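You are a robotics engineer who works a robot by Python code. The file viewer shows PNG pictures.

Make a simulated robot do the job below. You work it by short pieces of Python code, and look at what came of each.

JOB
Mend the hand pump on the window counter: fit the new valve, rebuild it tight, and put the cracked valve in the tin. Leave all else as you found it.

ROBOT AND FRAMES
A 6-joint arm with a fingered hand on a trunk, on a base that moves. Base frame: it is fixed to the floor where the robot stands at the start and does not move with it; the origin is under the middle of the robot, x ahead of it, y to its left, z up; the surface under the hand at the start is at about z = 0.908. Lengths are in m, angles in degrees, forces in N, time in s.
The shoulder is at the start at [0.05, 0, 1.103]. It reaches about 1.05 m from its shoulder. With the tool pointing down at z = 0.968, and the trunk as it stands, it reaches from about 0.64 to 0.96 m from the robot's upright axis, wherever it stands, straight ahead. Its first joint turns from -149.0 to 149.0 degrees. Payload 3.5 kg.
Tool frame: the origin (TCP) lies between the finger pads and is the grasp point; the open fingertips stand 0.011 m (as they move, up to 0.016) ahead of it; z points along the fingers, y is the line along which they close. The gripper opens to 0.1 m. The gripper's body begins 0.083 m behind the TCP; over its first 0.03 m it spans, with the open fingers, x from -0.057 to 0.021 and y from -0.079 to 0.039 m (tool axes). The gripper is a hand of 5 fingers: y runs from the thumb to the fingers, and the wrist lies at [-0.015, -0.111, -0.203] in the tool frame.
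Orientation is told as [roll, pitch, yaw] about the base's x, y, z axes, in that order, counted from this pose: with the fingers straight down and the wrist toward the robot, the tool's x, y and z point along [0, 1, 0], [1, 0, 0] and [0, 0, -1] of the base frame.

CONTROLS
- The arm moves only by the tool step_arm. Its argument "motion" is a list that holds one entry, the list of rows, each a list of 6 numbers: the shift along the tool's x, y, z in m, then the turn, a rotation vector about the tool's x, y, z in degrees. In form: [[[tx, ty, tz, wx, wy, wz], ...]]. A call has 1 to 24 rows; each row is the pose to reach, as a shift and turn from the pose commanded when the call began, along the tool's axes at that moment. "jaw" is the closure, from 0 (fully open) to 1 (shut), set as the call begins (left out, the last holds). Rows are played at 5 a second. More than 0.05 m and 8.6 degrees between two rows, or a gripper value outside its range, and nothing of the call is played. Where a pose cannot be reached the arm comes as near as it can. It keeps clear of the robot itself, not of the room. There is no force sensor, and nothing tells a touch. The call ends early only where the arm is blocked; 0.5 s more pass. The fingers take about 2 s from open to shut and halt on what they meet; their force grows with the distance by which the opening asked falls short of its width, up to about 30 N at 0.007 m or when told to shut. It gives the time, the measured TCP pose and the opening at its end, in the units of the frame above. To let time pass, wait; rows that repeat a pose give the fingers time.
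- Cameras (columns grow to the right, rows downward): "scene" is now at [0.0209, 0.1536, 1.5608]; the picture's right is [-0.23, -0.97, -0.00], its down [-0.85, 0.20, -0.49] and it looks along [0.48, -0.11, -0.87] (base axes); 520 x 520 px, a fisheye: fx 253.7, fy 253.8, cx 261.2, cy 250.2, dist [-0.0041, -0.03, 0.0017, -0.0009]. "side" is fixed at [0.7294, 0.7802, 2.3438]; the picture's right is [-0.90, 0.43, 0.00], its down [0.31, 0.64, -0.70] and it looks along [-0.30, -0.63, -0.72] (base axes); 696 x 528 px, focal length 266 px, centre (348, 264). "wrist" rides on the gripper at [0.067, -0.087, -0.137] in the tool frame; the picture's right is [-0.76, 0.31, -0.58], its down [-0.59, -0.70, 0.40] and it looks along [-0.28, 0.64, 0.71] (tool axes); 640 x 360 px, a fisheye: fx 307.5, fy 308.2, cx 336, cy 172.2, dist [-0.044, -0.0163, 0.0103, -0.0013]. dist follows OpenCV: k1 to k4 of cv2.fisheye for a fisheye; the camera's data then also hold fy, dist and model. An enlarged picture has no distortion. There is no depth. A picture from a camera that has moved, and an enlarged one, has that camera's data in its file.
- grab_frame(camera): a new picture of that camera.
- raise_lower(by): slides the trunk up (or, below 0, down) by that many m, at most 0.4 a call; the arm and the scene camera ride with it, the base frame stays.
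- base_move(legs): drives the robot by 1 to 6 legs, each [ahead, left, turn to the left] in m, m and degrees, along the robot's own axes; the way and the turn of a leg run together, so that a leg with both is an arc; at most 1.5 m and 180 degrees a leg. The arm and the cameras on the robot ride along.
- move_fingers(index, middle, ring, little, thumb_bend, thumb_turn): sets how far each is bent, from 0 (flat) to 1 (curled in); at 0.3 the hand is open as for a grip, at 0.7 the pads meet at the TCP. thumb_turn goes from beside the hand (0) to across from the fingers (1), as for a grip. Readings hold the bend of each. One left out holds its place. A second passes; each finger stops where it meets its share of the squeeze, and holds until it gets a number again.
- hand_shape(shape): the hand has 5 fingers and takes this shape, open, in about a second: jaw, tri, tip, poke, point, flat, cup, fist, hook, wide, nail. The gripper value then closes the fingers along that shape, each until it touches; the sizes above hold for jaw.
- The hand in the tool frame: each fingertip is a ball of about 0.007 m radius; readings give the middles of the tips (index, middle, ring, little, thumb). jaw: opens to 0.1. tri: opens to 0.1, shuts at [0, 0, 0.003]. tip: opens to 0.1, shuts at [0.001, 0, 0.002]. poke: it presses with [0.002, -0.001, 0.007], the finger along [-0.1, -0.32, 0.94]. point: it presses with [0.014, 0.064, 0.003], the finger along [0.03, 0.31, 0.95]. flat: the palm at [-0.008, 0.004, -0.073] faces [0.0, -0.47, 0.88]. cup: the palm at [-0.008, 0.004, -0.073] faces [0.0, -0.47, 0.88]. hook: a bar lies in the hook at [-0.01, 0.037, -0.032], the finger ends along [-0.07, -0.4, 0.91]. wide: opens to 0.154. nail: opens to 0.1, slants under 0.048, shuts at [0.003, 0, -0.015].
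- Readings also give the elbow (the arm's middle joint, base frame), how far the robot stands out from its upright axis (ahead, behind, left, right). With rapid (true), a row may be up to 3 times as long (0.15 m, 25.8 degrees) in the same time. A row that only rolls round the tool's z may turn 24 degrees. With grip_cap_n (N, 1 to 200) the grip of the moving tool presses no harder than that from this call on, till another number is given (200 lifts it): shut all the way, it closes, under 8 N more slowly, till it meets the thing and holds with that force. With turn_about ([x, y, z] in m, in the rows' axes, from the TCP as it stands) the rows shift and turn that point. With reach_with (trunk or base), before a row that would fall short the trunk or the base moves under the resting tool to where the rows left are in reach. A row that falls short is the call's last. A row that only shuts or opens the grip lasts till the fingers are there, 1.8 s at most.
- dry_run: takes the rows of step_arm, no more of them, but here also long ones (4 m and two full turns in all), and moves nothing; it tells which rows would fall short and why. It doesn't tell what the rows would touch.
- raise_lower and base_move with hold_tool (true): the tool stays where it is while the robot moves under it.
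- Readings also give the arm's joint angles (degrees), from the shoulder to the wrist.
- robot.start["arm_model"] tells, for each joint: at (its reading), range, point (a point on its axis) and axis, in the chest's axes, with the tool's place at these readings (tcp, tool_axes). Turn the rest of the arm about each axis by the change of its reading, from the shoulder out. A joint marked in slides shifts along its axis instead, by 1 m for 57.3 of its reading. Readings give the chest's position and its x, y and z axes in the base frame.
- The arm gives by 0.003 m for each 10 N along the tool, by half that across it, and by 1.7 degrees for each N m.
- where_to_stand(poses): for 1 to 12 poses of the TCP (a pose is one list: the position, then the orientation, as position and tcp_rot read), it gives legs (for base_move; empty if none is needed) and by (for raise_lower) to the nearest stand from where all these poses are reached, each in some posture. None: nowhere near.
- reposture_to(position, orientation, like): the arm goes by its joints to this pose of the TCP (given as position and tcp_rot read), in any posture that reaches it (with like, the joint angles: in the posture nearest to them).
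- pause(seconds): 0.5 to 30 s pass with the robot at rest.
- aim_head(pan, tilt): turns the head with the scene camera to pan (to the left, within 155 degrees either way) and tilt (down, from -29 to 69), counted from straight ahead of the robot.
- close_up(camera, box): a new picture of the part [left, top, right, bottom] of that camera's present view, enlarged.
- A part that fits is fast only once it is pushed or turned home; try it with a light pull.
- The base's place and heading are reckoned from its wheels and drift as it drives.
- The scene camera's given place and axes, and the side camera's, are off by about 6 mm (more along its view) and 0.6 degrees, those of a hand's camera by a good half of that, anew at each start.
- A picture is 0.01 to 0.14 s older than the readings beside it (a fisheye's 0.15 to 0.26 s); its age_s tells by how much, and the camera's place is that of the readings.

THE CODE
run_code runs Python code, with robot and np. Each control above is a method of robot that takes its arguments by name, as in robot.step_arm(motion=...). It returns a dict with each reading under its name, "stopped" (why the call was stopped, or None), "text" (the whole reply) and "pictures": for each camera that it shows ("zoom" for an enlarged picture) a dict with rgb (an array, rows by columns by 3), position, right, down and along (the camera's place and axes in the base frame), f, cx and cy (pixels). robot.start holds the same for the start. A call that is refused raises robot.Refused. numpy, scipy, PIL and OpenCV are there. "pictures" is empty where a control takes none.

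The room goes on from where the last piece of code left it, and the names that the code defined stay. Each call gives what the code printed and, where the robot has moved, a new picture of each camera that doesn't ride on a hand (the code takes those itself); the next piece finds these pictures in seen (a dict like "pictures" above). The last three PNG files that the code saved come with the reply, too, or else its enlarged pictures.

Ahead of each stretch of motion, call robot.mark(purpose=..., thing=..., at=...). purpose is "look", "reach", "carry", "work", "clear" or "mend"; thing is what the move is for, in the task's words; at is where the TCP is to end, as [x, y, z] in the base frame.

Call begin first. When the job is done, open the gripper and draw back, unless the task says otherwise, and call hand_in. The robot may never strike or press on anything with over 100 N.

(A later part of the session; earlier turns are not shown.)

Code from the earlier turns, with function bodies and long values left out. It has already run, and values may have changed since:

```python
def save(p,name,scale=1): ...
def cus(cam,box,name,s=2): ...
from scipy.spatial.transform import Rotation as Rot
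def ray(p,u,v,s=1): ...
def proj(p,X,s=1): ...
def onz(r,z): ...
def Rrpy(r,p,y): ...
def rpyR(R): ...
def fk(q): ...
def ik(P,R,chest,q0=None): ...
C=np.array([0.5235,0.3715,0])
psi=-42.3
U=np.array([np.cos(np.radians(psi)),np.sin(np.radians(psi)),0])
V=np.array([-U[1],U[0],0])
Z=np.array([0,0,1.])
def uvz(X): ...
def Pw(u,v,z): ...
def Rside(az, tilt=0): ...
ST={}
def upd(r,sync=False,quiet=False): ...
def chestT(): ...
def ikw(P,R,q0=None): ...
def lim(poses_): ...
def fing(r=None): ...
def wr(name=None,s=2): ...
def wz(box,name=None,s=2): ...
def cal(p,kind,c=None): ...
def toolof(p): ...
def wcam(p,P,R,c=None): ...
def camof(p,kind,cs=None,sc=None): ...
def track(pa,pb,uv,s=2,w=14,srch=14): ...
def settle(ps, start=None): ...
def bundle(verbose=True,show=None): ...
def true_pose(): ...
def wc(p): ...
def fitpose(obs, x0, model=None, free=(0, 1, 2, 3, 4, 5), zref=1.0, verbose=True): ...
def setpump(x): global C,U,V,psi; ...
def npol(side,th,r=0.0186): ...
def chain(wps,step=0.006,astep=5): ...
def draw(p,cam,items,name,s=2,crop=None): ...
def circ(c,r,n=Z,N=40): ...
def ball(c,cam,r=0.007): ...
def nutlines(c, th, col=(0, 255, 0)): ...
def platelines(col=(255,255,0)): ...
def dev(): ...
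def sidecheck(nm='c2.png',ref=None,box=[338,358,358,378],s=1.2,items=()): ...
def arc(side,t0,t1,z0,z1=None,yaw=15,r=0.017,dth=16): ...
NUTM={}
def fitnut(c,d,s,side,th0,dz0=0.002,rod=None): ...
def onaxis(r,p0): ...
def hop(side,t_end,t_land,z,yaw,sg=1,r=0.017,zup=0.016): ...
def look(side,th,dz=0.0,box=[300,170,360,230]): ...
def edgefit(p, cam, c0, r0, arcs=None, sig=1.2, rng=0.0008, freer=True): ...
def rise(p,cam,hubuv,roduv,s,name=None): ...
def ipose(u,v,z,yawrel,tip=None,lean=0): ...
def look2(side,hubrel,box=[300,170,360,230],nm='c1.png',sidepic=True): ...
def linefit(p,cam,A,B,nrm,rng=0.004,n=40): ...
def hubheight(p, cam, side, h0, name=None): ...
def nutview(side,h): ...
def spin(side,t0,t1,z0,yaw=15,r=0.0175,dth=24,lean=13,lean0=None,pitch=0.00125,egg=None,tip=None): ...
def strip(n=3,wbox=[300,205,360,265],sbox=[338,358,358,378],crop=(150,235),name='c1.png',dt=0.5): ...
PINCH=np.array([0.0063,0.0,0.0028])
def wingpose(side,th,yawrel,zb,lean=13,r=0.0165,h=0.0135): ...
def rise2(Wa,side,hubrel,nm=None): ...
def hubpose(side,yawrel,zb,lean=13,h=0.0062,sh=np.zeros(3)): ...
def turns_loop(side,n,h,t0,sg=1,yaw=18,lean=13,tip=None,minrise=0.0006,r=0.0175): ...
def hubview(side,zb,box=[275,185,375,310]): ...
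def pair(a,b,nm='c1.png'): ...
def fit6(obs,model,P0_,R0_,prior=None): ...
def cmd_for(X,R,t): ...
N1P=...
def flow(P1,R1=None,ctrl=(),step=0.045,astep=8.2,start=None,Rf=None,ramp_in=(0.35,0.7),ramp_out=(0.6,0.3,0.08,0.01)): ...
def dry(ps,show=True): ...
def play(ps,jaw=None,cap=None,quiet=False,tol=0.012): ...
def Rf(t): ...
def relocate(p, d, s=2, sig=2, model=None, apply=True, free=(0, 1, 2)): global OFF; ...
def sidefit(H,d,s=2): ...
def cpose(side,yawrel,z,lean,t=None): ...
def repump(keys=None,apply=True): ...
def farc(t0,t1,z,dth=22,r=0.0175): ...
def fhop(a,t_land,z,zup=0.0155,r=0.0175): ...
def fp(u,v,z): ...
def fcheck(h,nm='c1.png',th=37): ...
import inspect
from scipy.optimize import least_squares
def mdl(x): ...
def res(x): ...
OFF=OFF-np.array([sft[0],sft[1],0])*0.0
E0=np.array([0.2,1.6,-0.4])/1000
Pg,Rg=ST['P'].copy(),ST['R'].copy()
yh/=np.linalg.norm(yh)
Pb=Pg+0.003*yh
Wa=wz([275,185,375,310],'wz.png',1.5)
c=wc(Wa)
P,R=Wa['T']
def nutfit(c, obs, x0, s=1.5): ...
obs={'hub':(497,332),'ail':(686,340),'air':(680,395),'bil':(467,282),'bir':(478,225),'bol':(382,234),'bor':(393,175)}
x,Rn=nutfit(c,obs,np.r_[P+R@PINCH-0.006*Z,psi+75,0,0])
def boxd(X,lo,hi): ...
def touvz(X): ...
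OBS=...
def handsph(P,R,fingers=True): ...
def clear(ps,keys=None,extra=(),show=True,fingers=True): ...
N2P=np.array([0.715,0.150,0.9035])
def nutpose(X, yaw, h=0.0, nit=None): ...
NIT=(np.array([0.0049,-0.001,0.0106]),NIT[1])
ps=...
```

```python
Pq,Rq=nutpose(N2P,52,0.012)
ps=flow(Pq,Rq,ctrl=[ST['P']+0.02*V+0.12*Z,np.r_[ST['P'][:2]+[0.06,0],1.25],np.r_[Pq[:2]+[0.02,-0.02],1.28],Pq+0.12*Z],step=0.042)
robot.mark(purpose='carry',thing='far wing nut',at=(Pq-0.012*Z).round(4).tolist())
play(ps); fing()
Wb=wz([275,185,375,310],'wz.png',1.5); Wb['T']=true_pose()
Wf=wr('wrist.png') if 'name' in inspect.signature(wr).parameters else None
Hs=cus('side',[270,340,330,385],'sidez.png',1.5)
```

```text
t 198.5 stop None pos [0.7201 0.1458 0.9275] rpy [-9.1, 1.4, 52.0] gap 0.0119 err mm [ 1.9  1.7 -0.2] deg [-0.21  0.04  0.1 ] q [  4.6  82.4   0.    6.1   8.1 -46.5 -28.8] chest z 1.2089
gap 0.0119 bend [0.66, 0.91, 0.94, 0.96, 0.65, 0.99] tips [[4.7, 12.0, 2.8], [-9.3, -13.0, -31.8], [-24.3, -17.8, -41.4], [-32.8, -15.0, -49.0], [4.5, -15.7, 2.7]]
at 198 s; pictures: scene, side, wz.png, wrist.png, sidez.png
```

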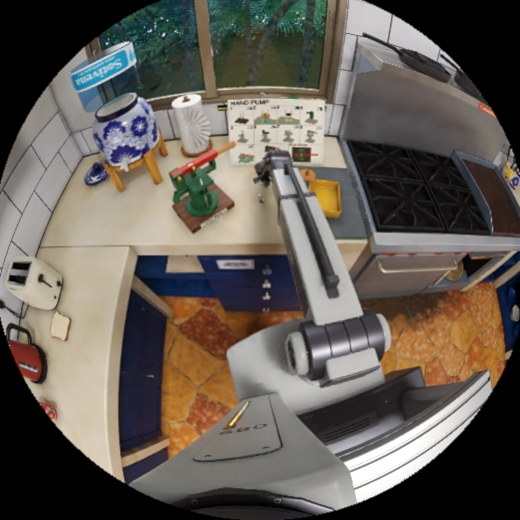

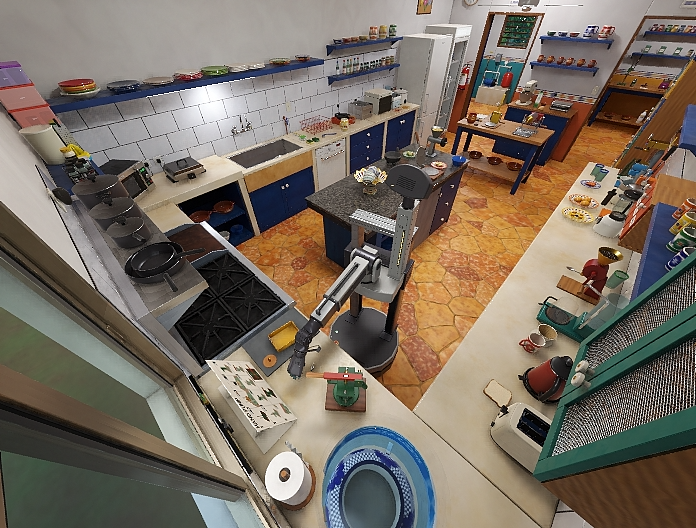

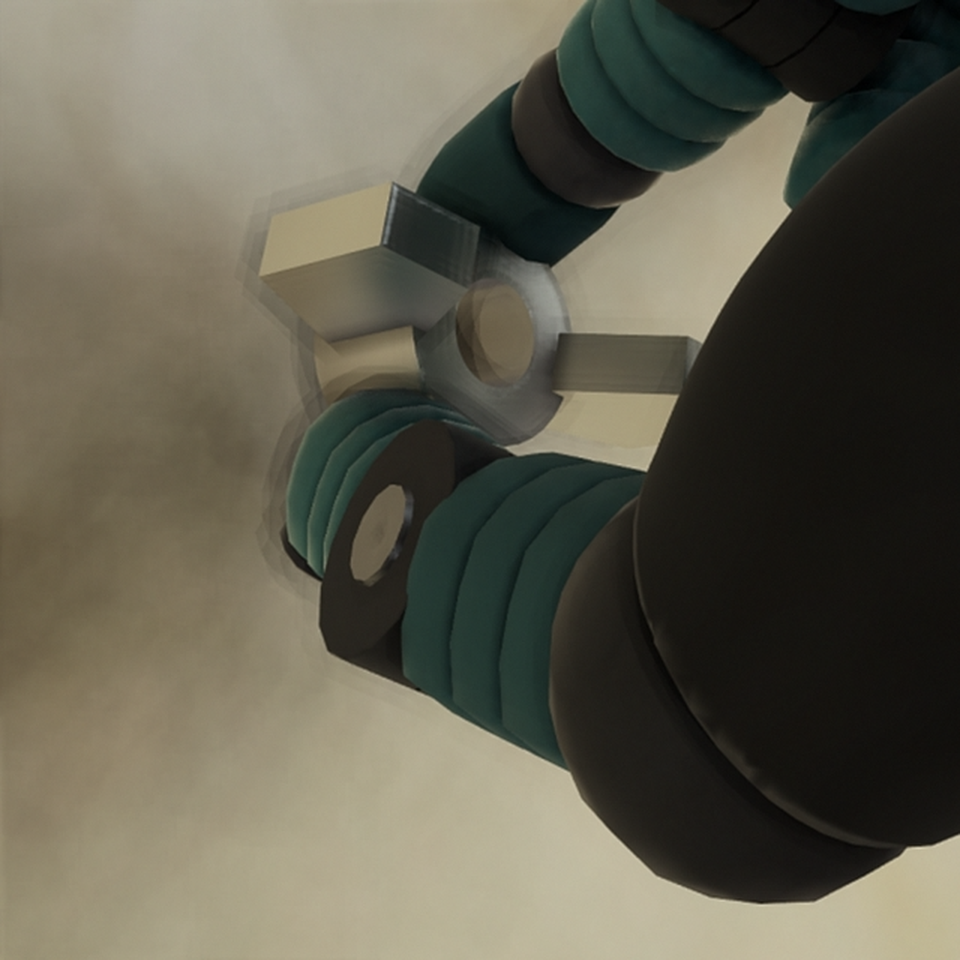

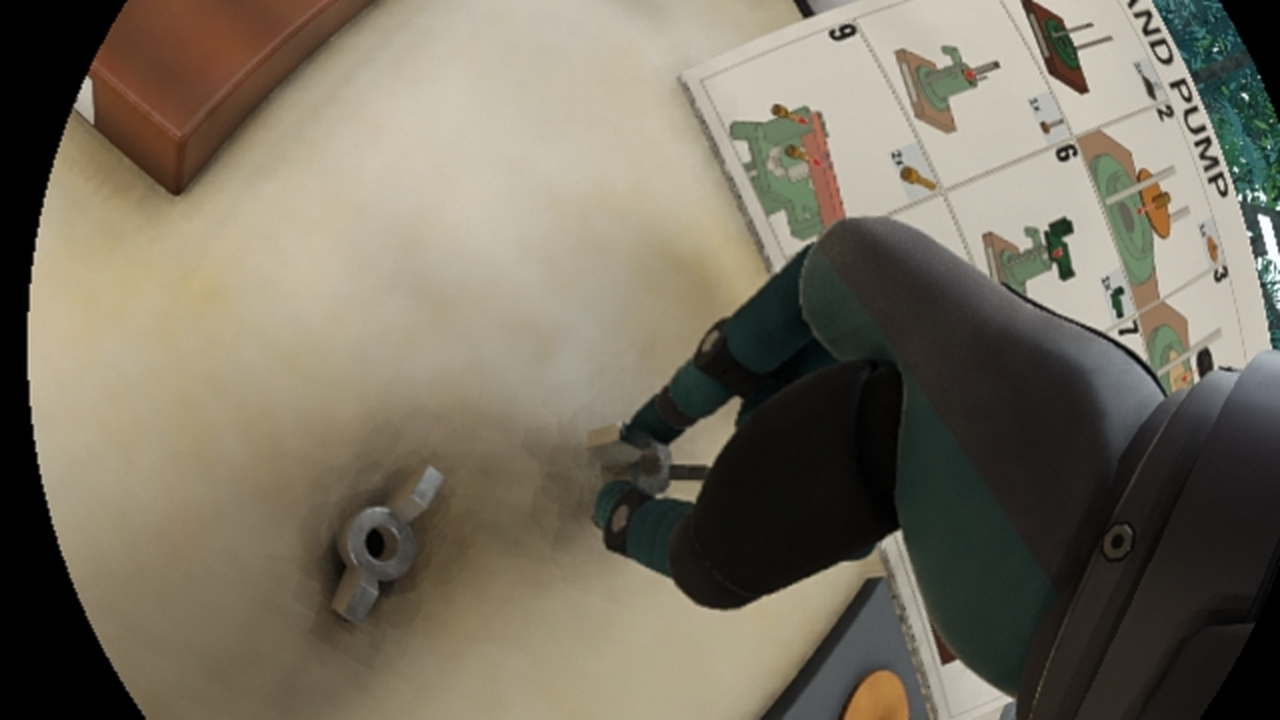

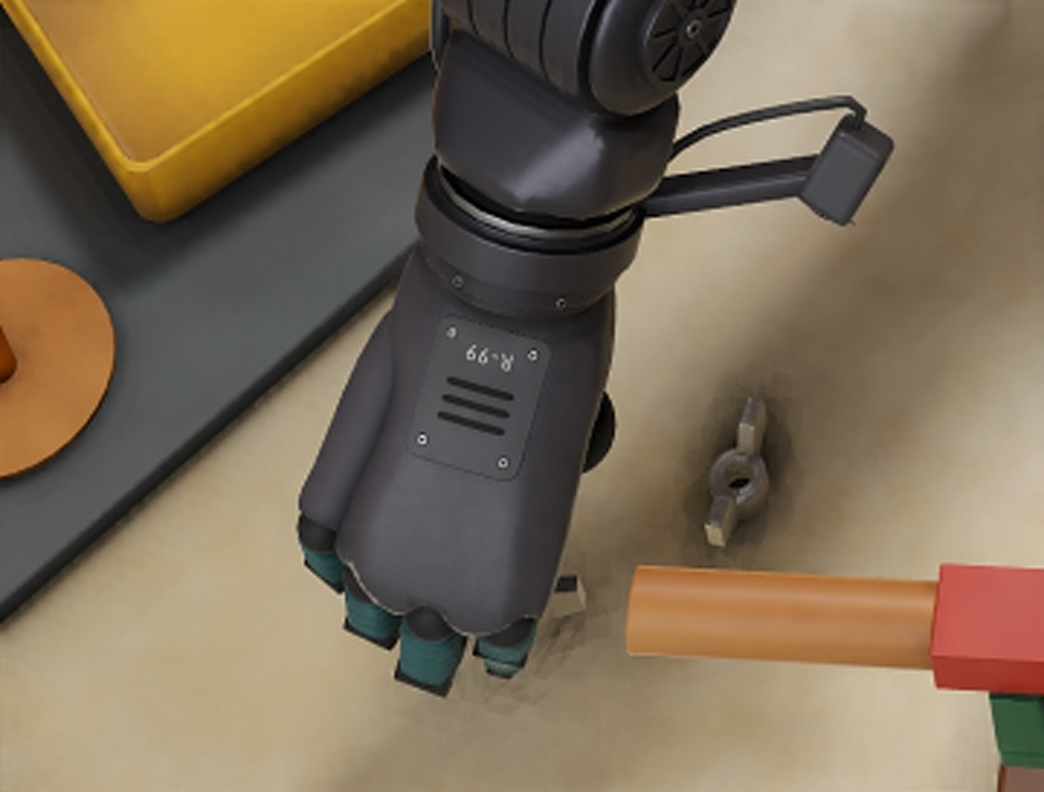

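```python
Wn=wz([150,225,240,315],'wn.png',1.5); Wn['T']=true_pose(); cn=wc(Wn)
Wk=wz([40,20,150,110],'wk.png',1.5); Wk['T']=true_pose(); ck=wc(Wk)
draw(Wn,cn,nutlines(N1P,51),'wn.png',1.5)
draw(Wk,ck,[([Pw(0.0997,-0.0773,z)],(0,255,0)) for z in (0.9302,0.905,0.90)],'wk.png',1.5)
```

```text
at 198 s; pictures: wn.png, wk.png
```

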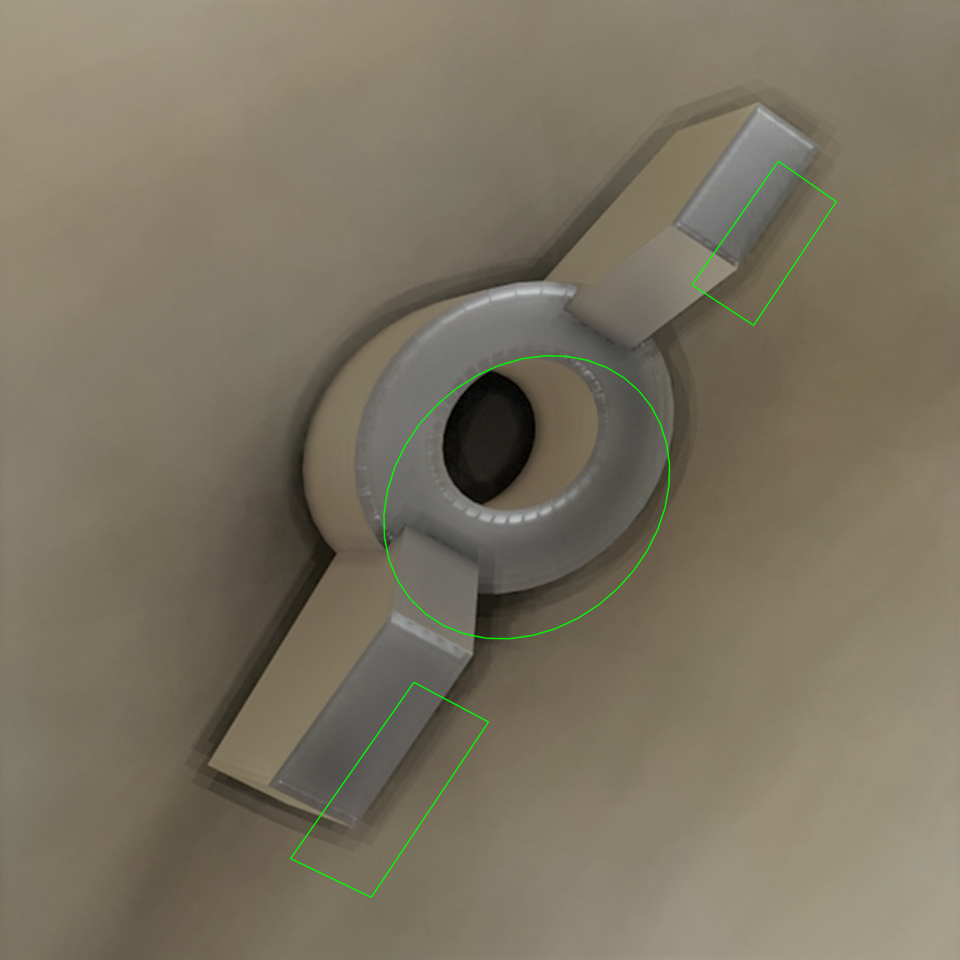

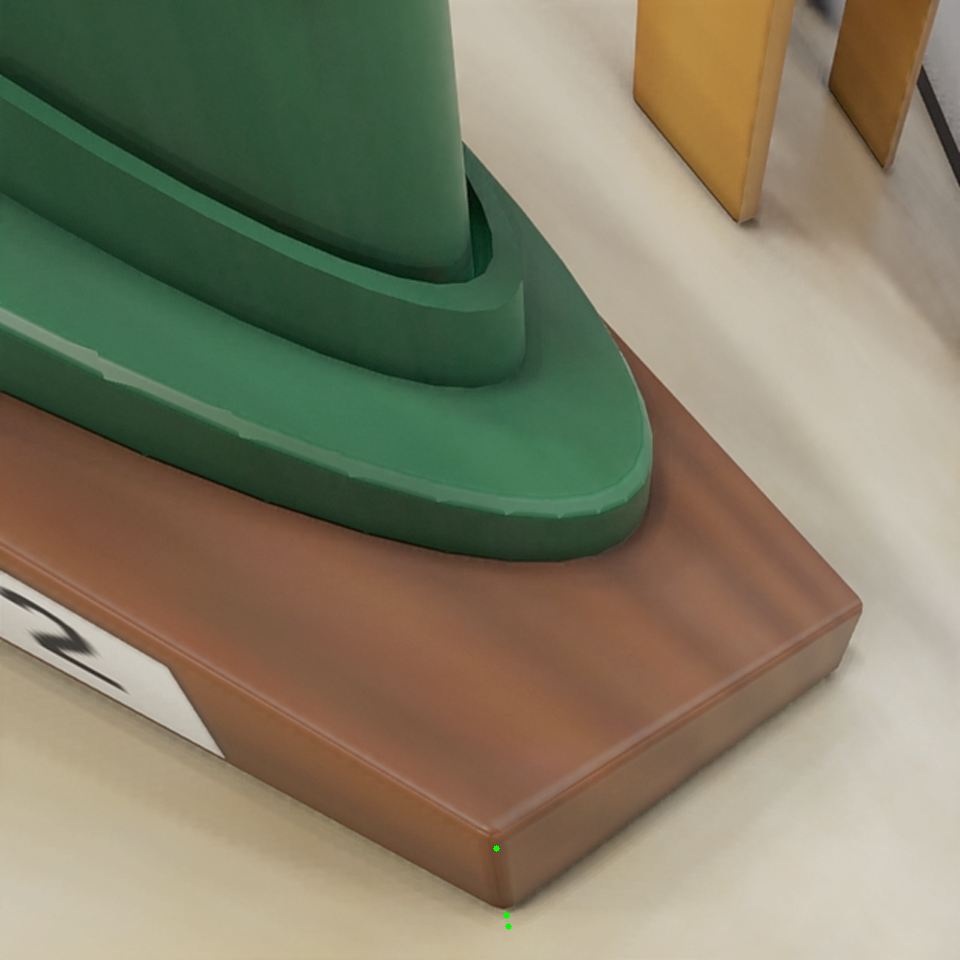

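```python
obs={'aol':(758,103),'aor':(817,149),'ail':(674,225),'air':(738,267),'bir':(391,616),'bil':(472,657),'bor':(271,785),'bol':(355,827),'hub':(520,436)}
def upfit(c,obs,x0,s=1.5):
    def r_(x):
        Rn=Rot.from_euler('z',x[3],degrees=True).as_matrix()
        return np.concatenate([proj(c,x[:3]+Rn@NUTM[k],s)[0]-obs[k] for k in obs])
    o=least_squares(r_,x0,x_scale=[.001,.001,.001,1]); print(o.x.round(4),'rms',np.sqrt((o.fun**2).mean()).round(1)); return o.x
x=upfit(cn,obs,np.r_[N1P,51])
print('board corner',uvz(onz(ray(ck,497,835,1.5),0.9302)))
P,R=true_pose(); print('held nut bottom',P+R@NIT[0])
```

```text
[ 0.6381  0.1359  0.9014 51.2086] rms 1.9
board corner [ 0.0982 -0.0749  0.9302]
held nut bottom [0.715  0.15   0.9155]
at 198 s; pictures: none, as the robot has not moved
```

```python
Pq=ST['P'].copy(); Rq=ST['R'].copy(); e0=ST['Pm']-ST['P']
play([(Pq-d*Z,Rq) for d in (0.005,0.009,0.0115,0.013,0.0135,0.0136)]); fing()
print('extra err',((ST['Pm']-ST['P']-e0)*1000).round(1))
Wb=wz([275,185,375,310],'wz.png',1.5); Wb['T']=true_pose()
```

```text
t 199.7 stop None pos [0.7187 0.1454 0.9137] rpy [-9.1, 1.4, 52.0] gap 0.0119 err mm [ 0.5  1.3 -0.4] deg [-0.21  0.04  0.1 ] q [  4.7  81.1   0.    6.2   8.3 -45.2 -29.1] chest z 1.2089
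gap 0.0119 bend [0.66, 0.91, 0.94, 0.96, 0.65, 0.99] tips [[4.7, 12.0, 2.8], [-9.3, -13.0, -31.8], [-24.3, -17.8, -41.4], [-32.8, -15.0, -49.0], [4.5, -15.7, 2.7]]
extra err [-1.4 -0.4 -0.2]
at 200 s; pictures: scene, side, wz.png
```

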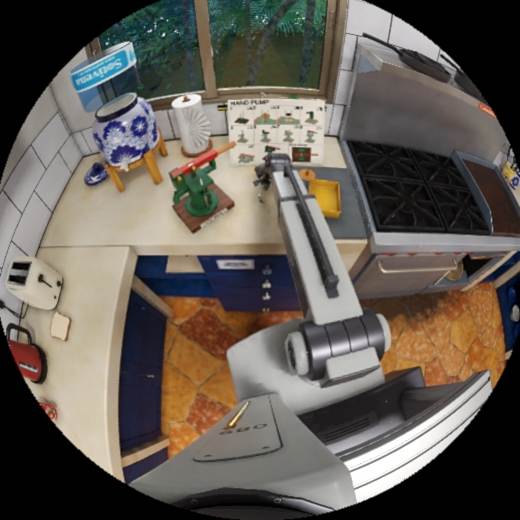

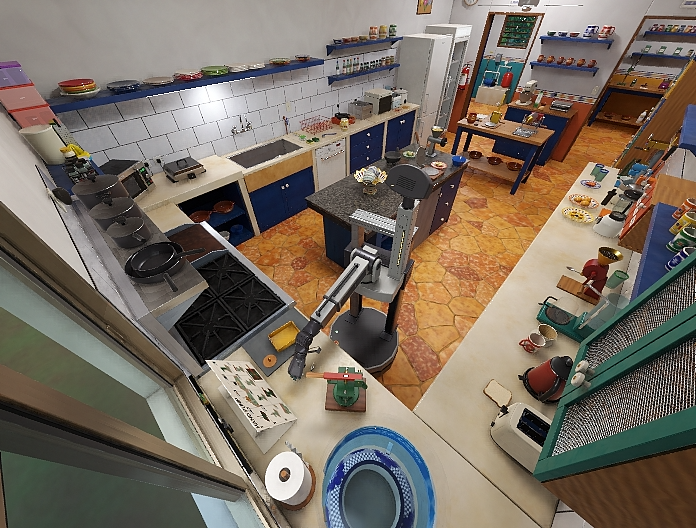

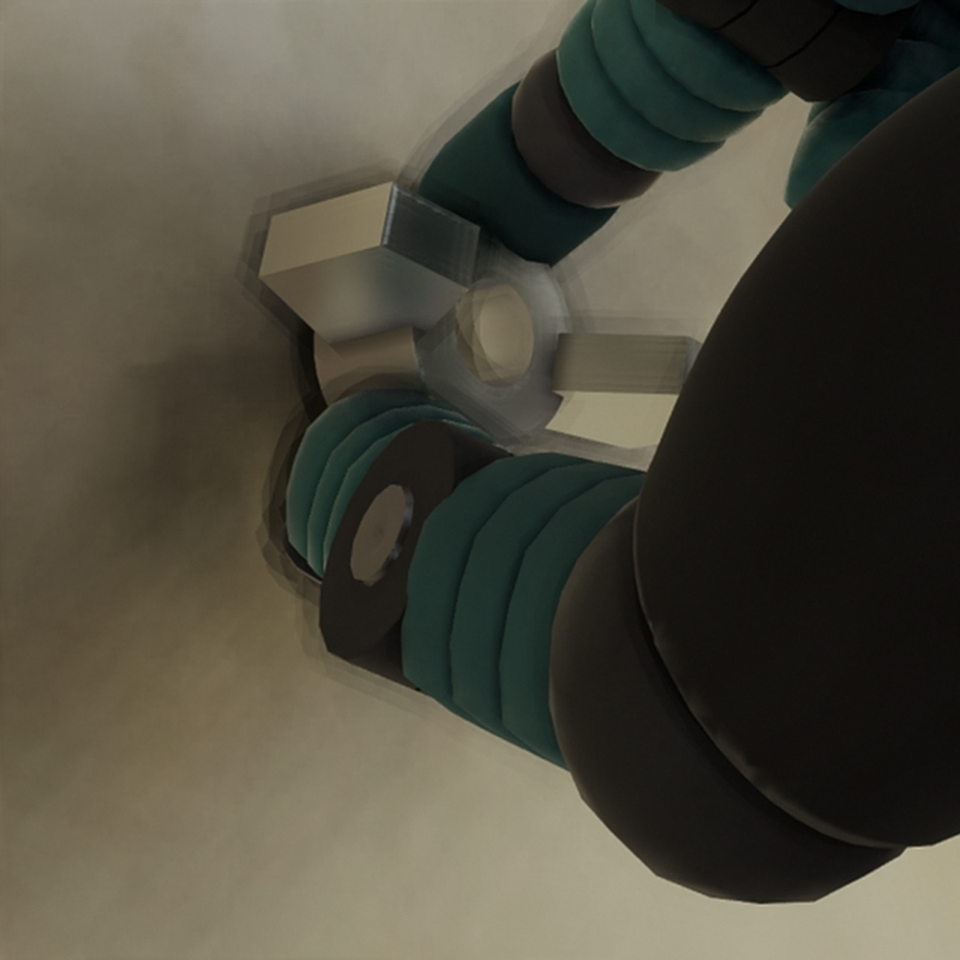

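```python
robot.mark(purpose='clear',thing='far wing nut',at=ST['P'].round(4).tolist())
N2POSE=(ST['P'].copy(),ST['R'].copy(),OFF.copy())
r=upd(robot.move_fingers(index=0.57,thumb_bend=0.57,thumb_turn=0.955)); fing()
Wb=wz([275,185,375,310],'wz.png',1.5); Wb['T']=true_pose()
Sc=cus('scene',[160,135,250,235],'scz.png',2)
Sd=cus('side',[300,355,380,420],'sidez.png',2)
```

```text
t 200.9 stop None pos [0.7187 0.1454 0.9138] rpy [-9.1, 1.4, 52.0] gap 0.0356 err mm [ 0.5  1.3 -0.3] deg [-0.21  0.04  0.1 ] q [  4.7  81.2   0.    6.2   8.3 -45.2 -29.1] chest z 1.2089
gap 0.0356 bend [0.56, 0.91, 0.94, 0.96, 0.55, 0.97] tips [[6.6, 24.5, 4.0], [-9.3, -13.0, -31.8], [-24.3, -17.8, -41.4], [-32.8, -15.0, -49.0], [7.1, -26.8, 2.8]]
at 201 s; pictures: scene, side, wz.png, scz.png, sidez.png
```

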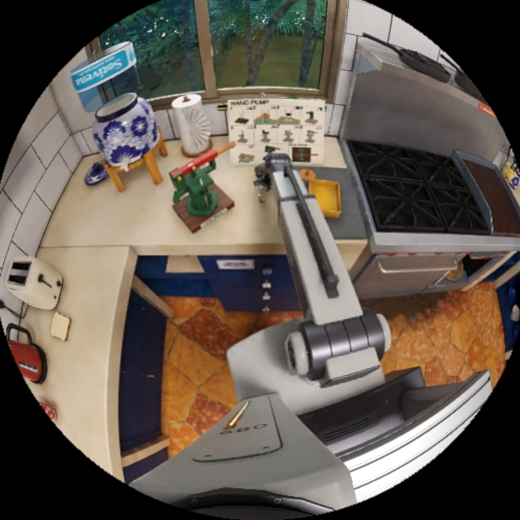

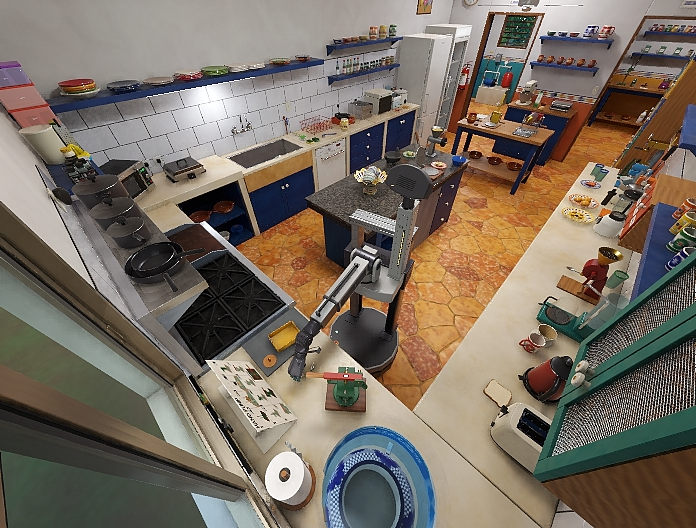

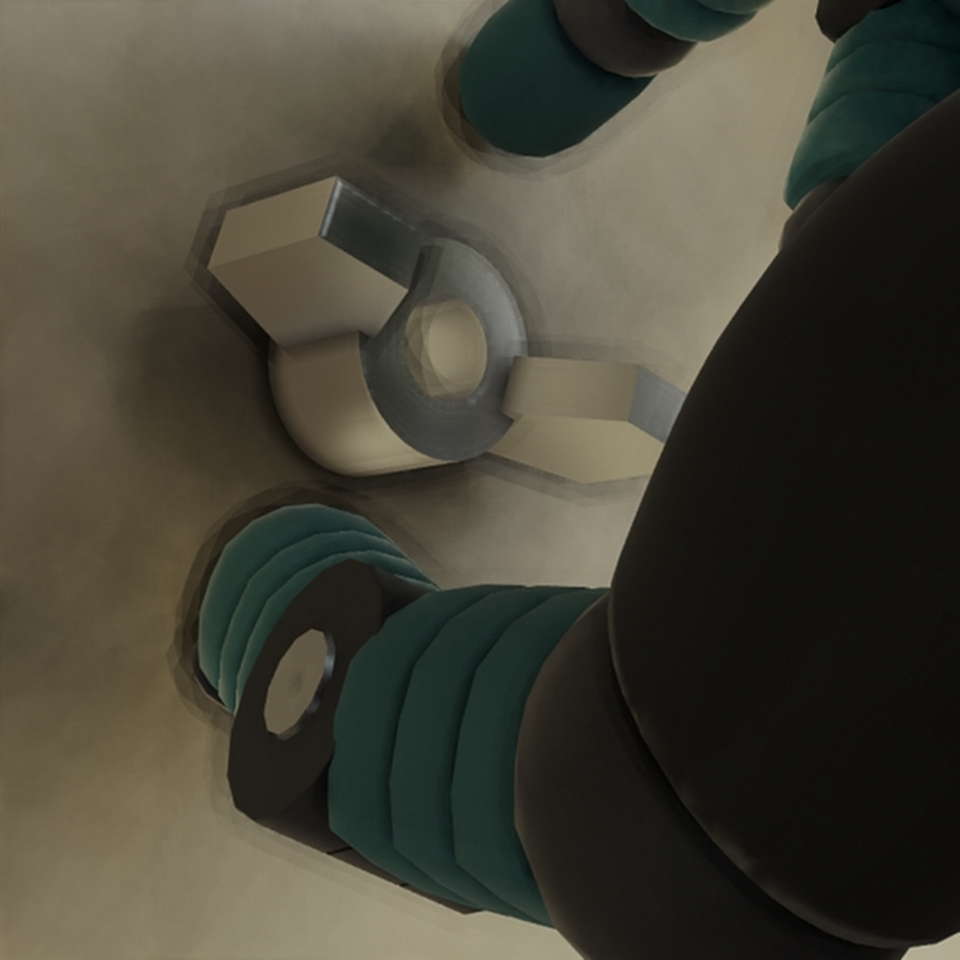

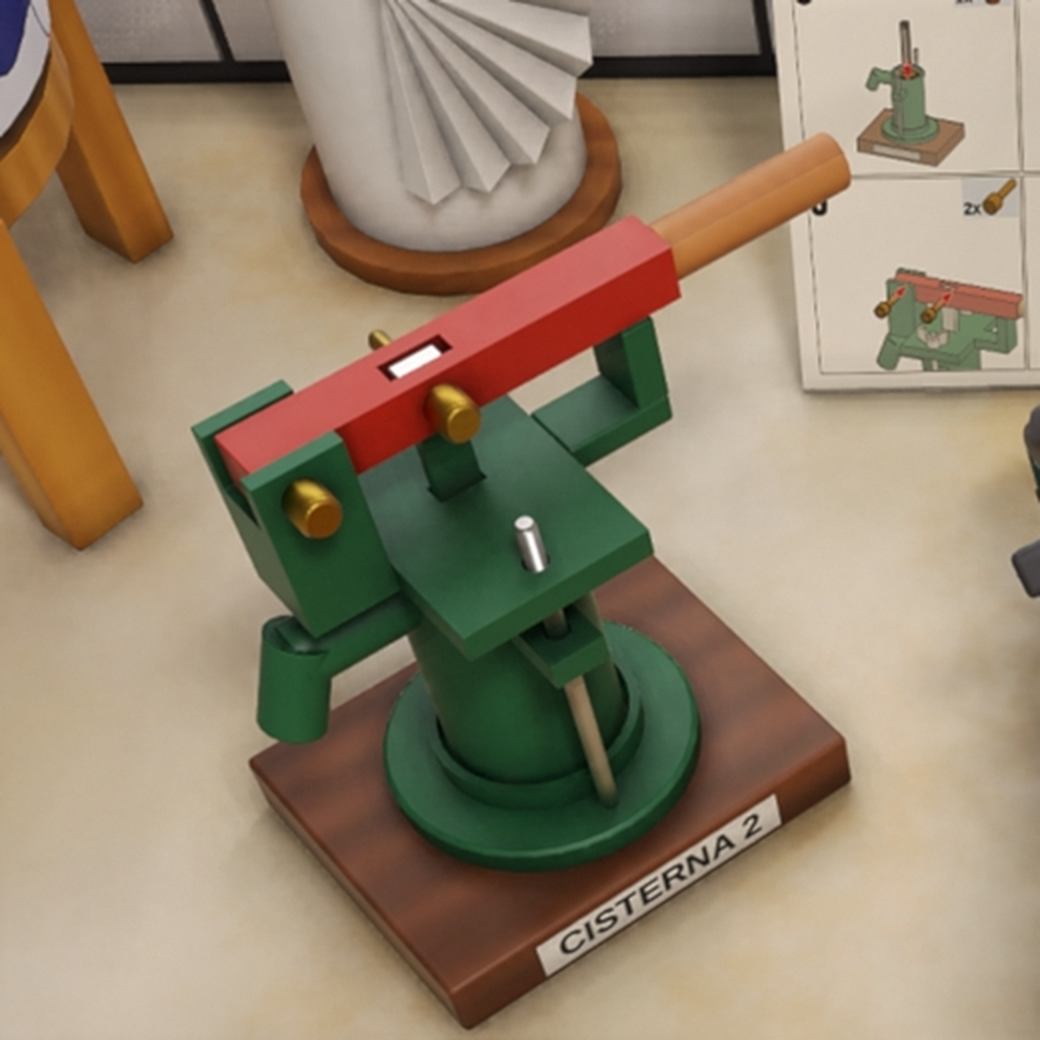

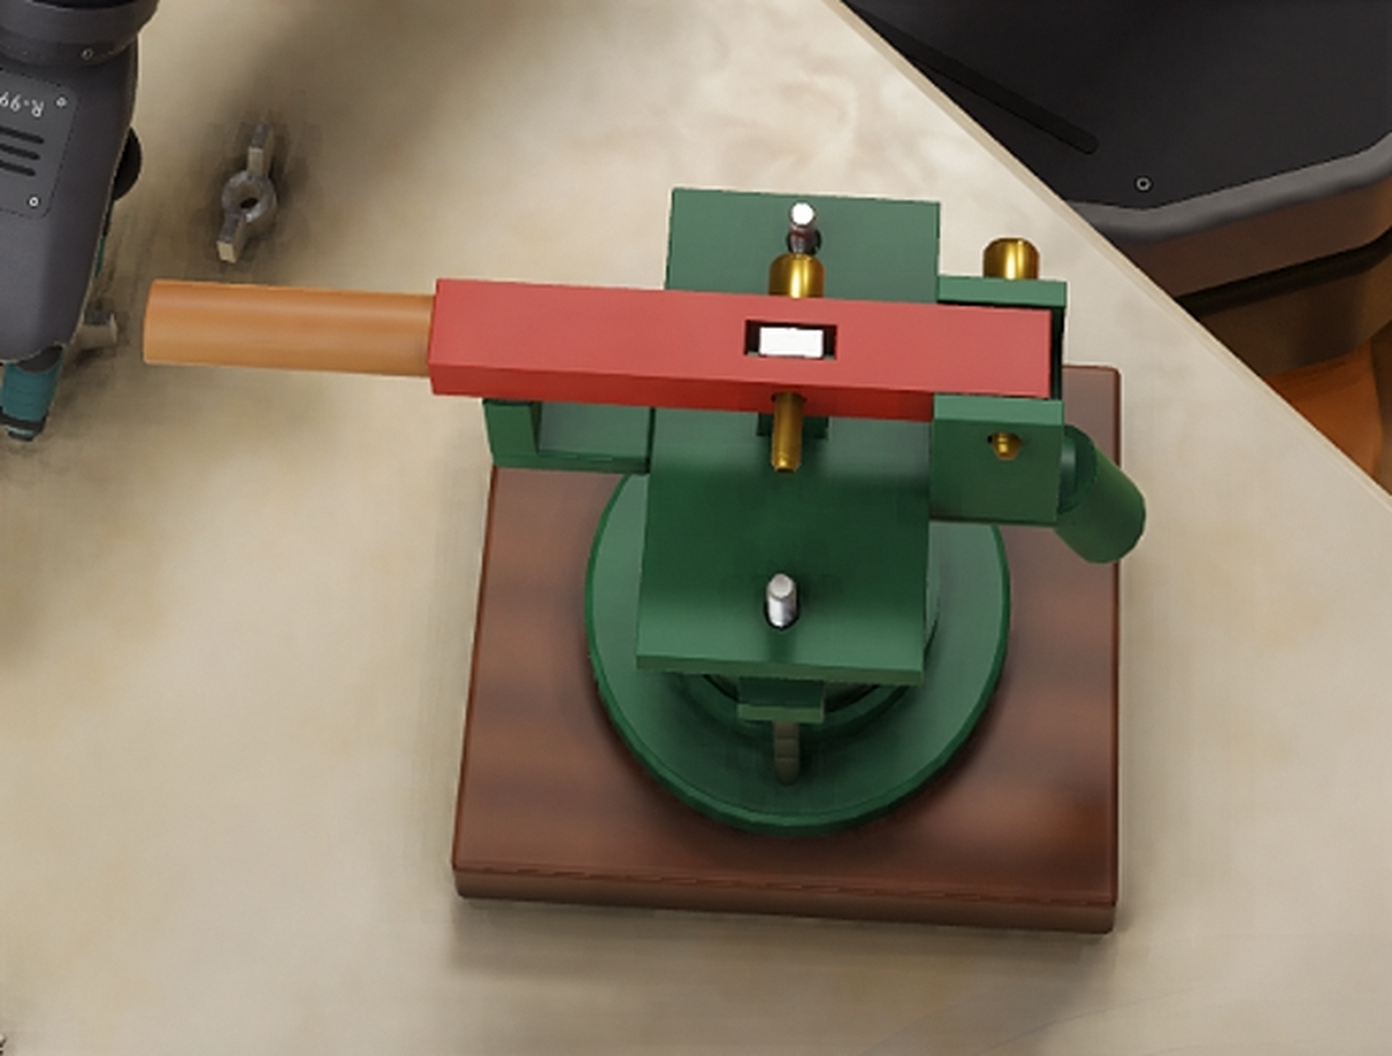

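```python
Wb['T']=true_pose(); cb=wc(Wb)
obs={'hub':(446,350),'ail':(640,366),'air':(630,421),'bil':(408,289),'bir':(421,234),'bol':(322,236),'bor':(336,178)}
x=upfit(cb,obs,np.r_[N2P,-25]); N2X=x.copy()
r=robot.grab_frame(camera='side'); sv=cal(r['pictures']['side'],'side')
for nm,uv,z in [('toast',(497,393),0.91),('toast near',(484,390),0.905),('toaster',(491,436),0.905),('corner',(414,412),0.905),('left edge',(470,330),0.905),('island',(330,258),0.0),('island2',(420,240),0.0),('island top',(306,198),0.92),('stove',(295,303),0.9)]:
    print(nm,onz(ray(sv,*uv),z).round(3))
c0,A0=chestT()
def qs(ps,shift,q0):
    q=np.array(q0,float); out=[]
    for P,R in ps:
        q=ik(A0.T@(np.array(P)-c0-shift),A0.T@R,np.zeros(3),q); out.append(q)
    return np.array(out).round(0)
RB=Rside(psi+90,7); PB=Pw(0,0,1.008)
PK=np.array([0.17,0.63,0.968]); RK=Rside(80,7)
ps=[(PB-0.09*V,RB),(PB,RB),(PB+0.17*Z,RB),(PK+0.2*Z,RK),(PK,RK),(PK-0.09*RK[:,2]*[1,1,0],RK)]
sh=0.08*np.array([np.cos(np.radians(245)),np.sin(np.radians(245)),0])
print(qs(ps,sh,[0,90,0,5,78,47,20])); print(qs(ps,sh,[0,90,0,5,-102,-47,-160]))
```

```text
[  0.7102   0.1495   0.9007 -28.8073] rms 1.8
toast [-0.164  0.663  0.91 ]
toast near [-0.118  0.623  0.905]
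toaster [0.005 0.789 0.905]
corner [0.267 0.554 0.905]
left edge [-0.304  0.325  0.905]
island [-0.093 -1.517  0.   ]
island2 [-1.326 -1.31   0.   ]
island top [ 0.11  -1.515  0.92 ]
stove [ 0.595 -0.335  0.9  ]
[[-31.  68.   0.   1.  74.  44.  23.]
 [-31.  71.   0.   6.  77.  42.  18.]
 [-31.  88.   0.   4.  96.  41.  -7.]
 [-61.  88.   0.  15.  95.  53.  -5.]
 [-61.  73.   0.  17.  84.  53.  13.]
 [-63.  71.   0.  13.  83.  56.  15.]]
[[ -31.   68.    0.    1. -106.  -44. -157.]
 [ -31.   71.    0.    6. -103.  -42. -162.]
 [ -31.   88.    0.    4.  -84.  -41.  173.]
 [ -61.   88.    0.   15.  -85.  -53.  175.]
 [ -61.   73.    0.   17.  -96.  -53. -167.]
 [ -63.   71.    0.   13.  -97.  -56. -165.]]
at 201 s; pictures: none, as the robot has not moved
```

```python
def jpath(qa,qb,shift=np.zeros(3),n=25):
    c,A=chestT(); out=[]
    for t in np.linspace(0,1,n):
        p,R=fk(np.array(qa)*(1-t)+np.array(qb)*t); out.append((c+shift+A@p,A@R))
    return out
def handsph(P,R,fingers=True,shift=None):
    S=[([-0.015,-0.111,-0.203],0.05),([0.067,-0.087,-0.137],0.03),([0.04,-0.095,-0.16],0.025),([-0.015,-0.075,-0.16],0.04),([-0.017,-0.04,-0.125],0.042),([-0.003,0.01,-0.1],0.026),([-0.035,0.01,-0.1],0.026),([0.0,-0.045,-0.075],0.022)]
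    if fingers is True: S+=[([0.006,0.03,-0.055],0.012),([0.006,0.025,-0.025],0.01),([-0.012,0.025,-0.05],0.015),([-0.03,0.02,-0.05],0.015),([-0.045,0.015,-0.055],0.013),([0.004,-0.035,-0.025],0.012),([0.006,0.0,0.003],0.012)]
    elif fingers:  # half opening of the tip middles
        h=fingers
        for x,z in ((0.006,0),(-0.011,0.004),(-0.028,0),(-0.043,-0.02)): S+=[([x,h,z],0.008),([x,h*0.95,z-0.025],0.009),([x,0.02+h*0.45,-0.06],0.011)]
        S+=[([0,-h,0.003],0.008),([0,-h,-0.025],0.011)]
    X=np.array([P+R@np.array(s[0]) for s in S]); r=np.array([s[1] for s in S])
    c,A=chestT(); sh_=c+SHIFT+A@np.array([0.05,0,0]); Wp=X[0]; a=(sh_-Wp)/np.linalg.norm(sh_-Wp)
    X=np.r_[X,[Wp+a*t for t in (0.05,0.1,0.15,0.2,0.25,0.3,0.35)]]; r=np.r_[r,[0.045,0.045,0.055,0.055,0.055,0.055,0.055]]
    return X,r
SHIFT=sh.copy()
Pup=ST['P']+[-0.02,-0.035,0.09]; Rup=ST['R'].copy()
qa=qs([(Pup+sh,Rup)],sh,ST['q'])[0]; print(qa)
qpre=qs([(PB-0.095*V,RB)],sh,[0,90,0,5,78,47,20])[0]; print(qpre)
for j1 in (0,-6,-12,-18,-31):
    qb=qpre.copy(); qb[0]=j1; qb[3]=1.0
    ps=jpath(qa,qb,sh); print(j1,ps[-1][0].round(3)); clear(ps,fingers=0.058)
    clear(jpath(qb,qpre,sh),fingers=0.058)
```

```text
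[  7.  90.   0.   4.   9. -54. -30.]
[-31.  67.   0.   1.  74.  44.  23.]
0 [ 0.711 -0.026  1.003]
{'counter': (49, 24, 17)}
{'rodn': (29, 21, 20), 'barrel': (48, 23, 20), 'board': (40, 24, 14), 'counter': (49, 24, 17)}
-6 [0.68  0.036 1.003]
{'counter': (49, 24, 17)}
{'rodn': (29, 20, 20), 'barrel': (48, 23, 20), 'board': (40, 24, 14), 'counter': (49, 24, 17)}
-12 [0.643 0.095 1.003]
{'counter': (49, 24, 17)}
{'rodn': (29, 19, 20), 'barrel': (48, 22, 20), 'board': (40, 24, 14), 'counter': (49, 24, 17)}
-18 [0.6   0.149 1.003]
{'lever': (43, 12, 9), 'barrel': (54, 17, 20), 'counter': (49, 24, 17)}
{'rodn': (29, 17, 20), 'barrel': (48, 21, 20), 'board': (40, 24, 14), 'counter': (49, 24, 17)}
-31 [0.488 0.249 1.003]
{'lever': (31, 11, 10), 'fork': (54, 19, 20), 'plate': (23, 18, 10), 'rodn': (-3, 14, 20), 'barrel': (14, 17, 20), 'board': (40, 24, 14), 'spout': (37, 17, 20), 'counter': (49, 24, 17)}
{'rodn': (53, 2, 20), 'barrel': (50, 2, 20), 'board': (40, 2, 14), 'counter': (49, 0, 17)}
at 201 s; pictures: none, as the robot has not moved
```

```python
ps=flow(Pup,Rup,ctrl=[ST['P']+0.06*Z],step=0.03,ramp_out=(0.6,0.3))
robot.mark(purpose='clear',thing='far wing nut',at=Pup.round(4).tolist())
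play(ps)
Sref=cus('side',[320,345,390,415],None)
hd=np.radians(ST['r']['robot x, y, heading'][2]); leg=[sh[0]*np.cos(hd)+sh[1]*np.sin(hd),-sh[0]*np.sin(hd)+sh[1]*np.cos(hd),0]
robot.mark(purpose='reach',thing='pump barrel',at=(Pup+sh).round(4).tolist())
r=upd(robot.base_move(legs=[[round(float(v),4) for v in leg]]),sync=True); print(r['robot x, y, heading'])
SHIFT=np.zeros(3)
r=upd(robot.hand_shape(shape='jaw'),sync=True); fing()
```

```text
t 202.5 stop None pos [0.6988 0.1082 1.0041] rpy [-9.1, 1.4, 52.0] gap 0.0356 err mm [ 0.6 -0.9 -0. ] deg [-0.21  0.04  0.1 ] q [  6.9  90.    0.    3.8   8.9 -54.3 -30.3] chest z 1.2089
Traceback (most recent call last):
  File "code102", line 4, in <module>
    Sref=cus('side',[320,345,390,415],None)
  File "code2", line 3, in cus
    p=r['pictures']['zoom']; save(p,name,s); return p
                             ~~~~^^^^^^^^^^
  File "code1", line 6, in save
    im.save(name)
    ~~~~~~~^^^^^^
ValueError: unknown file extension:
at 203 s; pictures: scene, side, 397_zoom.png
```

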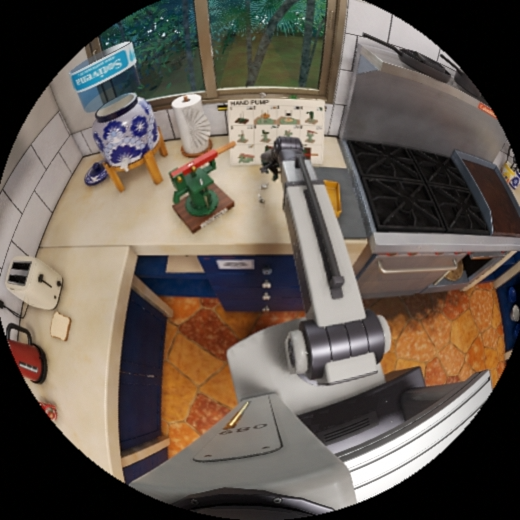

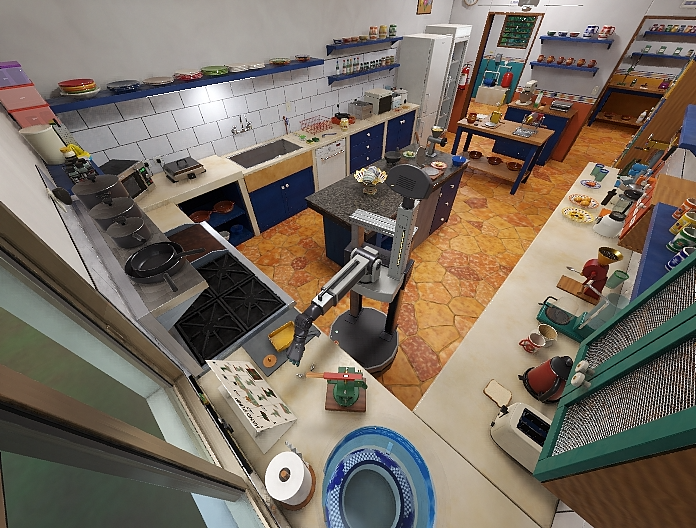

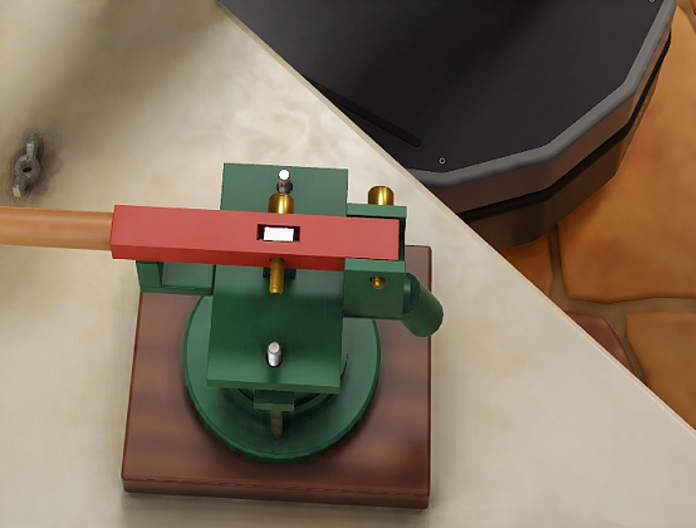

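```python
def cz(cam,box,name=None,s=2):
    p=robot.close_up(camera=cam,box=[int(b) for b in box])['pictures']['zoom']
    if name: save(p,name,s)
    return p
Sref=cz('side',[320,345,390,415]); repump(['base_hf','base_pf','base_pn'],False)
hd=np.radians(ST['r']['robot x, y, heading'][2]); leg=[sh[0]*np.cos(hd)+sh[1]*np.sin(hd),-sh[0]*np.sin(hd)+sh[1]*np.cos(hd),0]
robot.mark(purpose='reach',thing='pump barrel',at=(Pup+sh).round(4).tolist())
r=upd(robot.base_move(legs=[[round(float(v),4) for v in leg]]),sync=True); print(r['robot x, y, heading'])
SHIFT=np.zeros(3)
r=upd(robot.hand_shape(shape='jaw'),sync=True); fing()
qpre=ikw(PB-0.095*V,RB,np.array([0,90,0,5,78,47,20.])); print(qpre)
qb=qpre.copy(); qb[0]=-12
ps=jpath(ST['q'],qb); clear(ps,fingers=0.058); print(ps[-1][0], rpyR(ps[-1][1]))
```

```text
{'base_hf': [6.1, -1.3], 'base_pf': [6.4, -7.9], 'base_pn': [2.0, -6.7]}
pump [  0.5297   0.3378 -28.5327] moved mm [0. 0.] deg 0.02
t 203.9 stop None pos [0.6645 0.0362 1.0043] rpy [-9.1, 1.4, 52.0] gap 0.0356 err mm [0. 0. 0.] deg [0. 0. 0.] q [  6.9  90.    0.    3.8   8.9 -54.3 -30.2] chest z 1.2088
[0.0604, -0.3205, 34.8]
t 204.8 stop None pos [0.6655 0.0372 1.005 ] rpy [-9.1, 1.4, 52.0] gap 0.0988 err mm [0. 0. 0.] deg [0. 0. 0.] q [  6.9  90.    0.    3.8   8.9 -54.4 -30.3] chest z 1.2094
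gap 0.0988 bend [0.31, 0.33, 0.37, 0.4, 0.3, 0.99] tips [[6.0, 54.9, 0.1], [-11.1, 52.9, 4.3], [-28.2, 48.4, 3.0], [-44.1, 44.5, -16.2], [-0.3, -56.9, 3.2]]
[-31.4137  67.2922   0.       0.9966  73.6186  43.886   23.0019]
{'counter': (53, 24, 6)}
[0.6438 0.0967 1.0077] [ 82.9742  -0.0108 -47.9968]
at 205 s; pictures: scene, side, 399_zoom.png, 400_zoom.png
```

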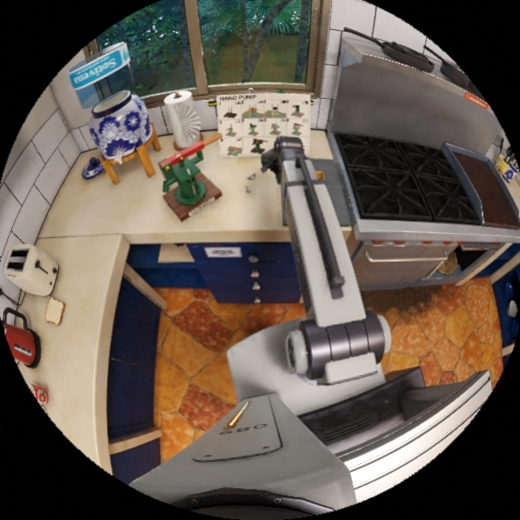

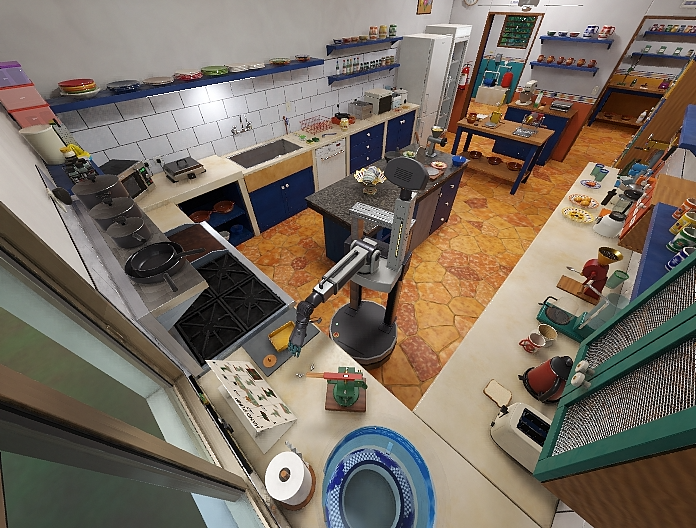

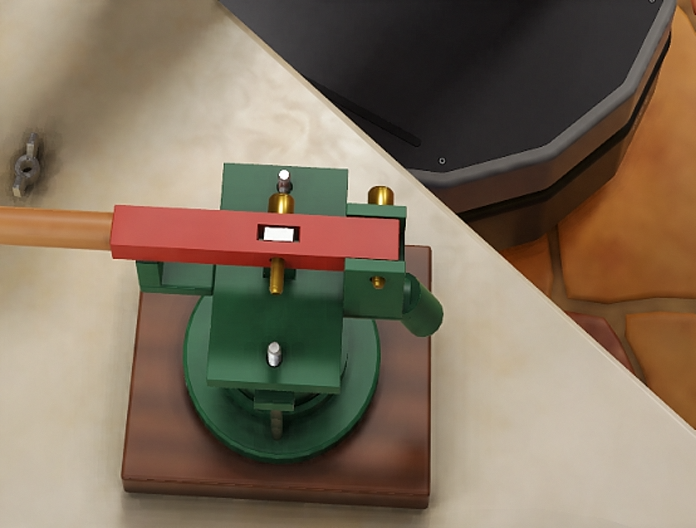

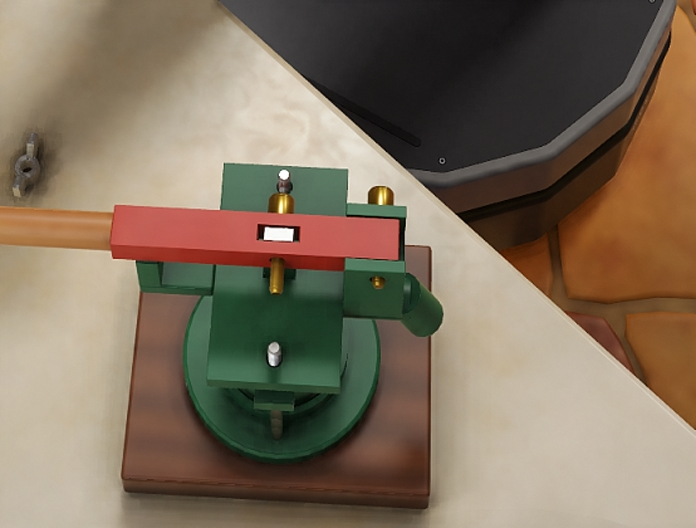

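```python
qb=qpre.copy(); qb[0]=-12; qb[1]=70.5
ps=jpath(ST['q'],qb); clear(ps,fingers=0.058); Pm_,Rm_=ps[-1]; print(Pm_,rpyR(Rm_))
robot.mark(purpose='reach',thing='pump barrel',at=PB.round(4).tolist())
r=robot.reposture_to(position=Pm_.round(4).tolist(),orientation=np.round(rpyR(Rm_),2).tolist(),like=qb.round(1).tolist())
upd(r,sync=True); print(r['text'][:200]); fing()
Wf=wr('wrist.png')
```

```text
{'lever': (47, 12, 8)}
[0.6508 0.1042 1.0445] [ 86.171    0.2539 -47.9878]
t 207.8 stop None pos [0.6511 0.1067 1.0452] rpy [86.0, 0.1, -47.8] gap 0.0997 err mm [0. 0. 0.] deg [0. 0. 0.] q [-12.   70.6   0.    1.   73.8  43.7  22.6] chest z 1.2094
clock: 207.8
position: [0.6511, 0.1067, 1.0452]
tcp_rot: [86.0, 0.1, -47.8]
finger_gap: 0.0997
shape: jaw
bend: [0.3, 0.3, 0.28, 0.3, 0.28, 0.98]
fingertips: [[0.0052, 0.0557, -0.0001], [-0.0113, 0.05
gap 0.0997 bend [0.3, 0.3, 0.28, 0.3, 0.28, 0.98] tips [[5.2, 55.7, -0.1], [-11.3, 56.6, 4.3], [-27.9, 59.1, 0.1], [-43.3, 54.2, -20.6], [0.1, -58.3, 3.3]]
at 208 s; pictures: scene, side, wrist.png
```

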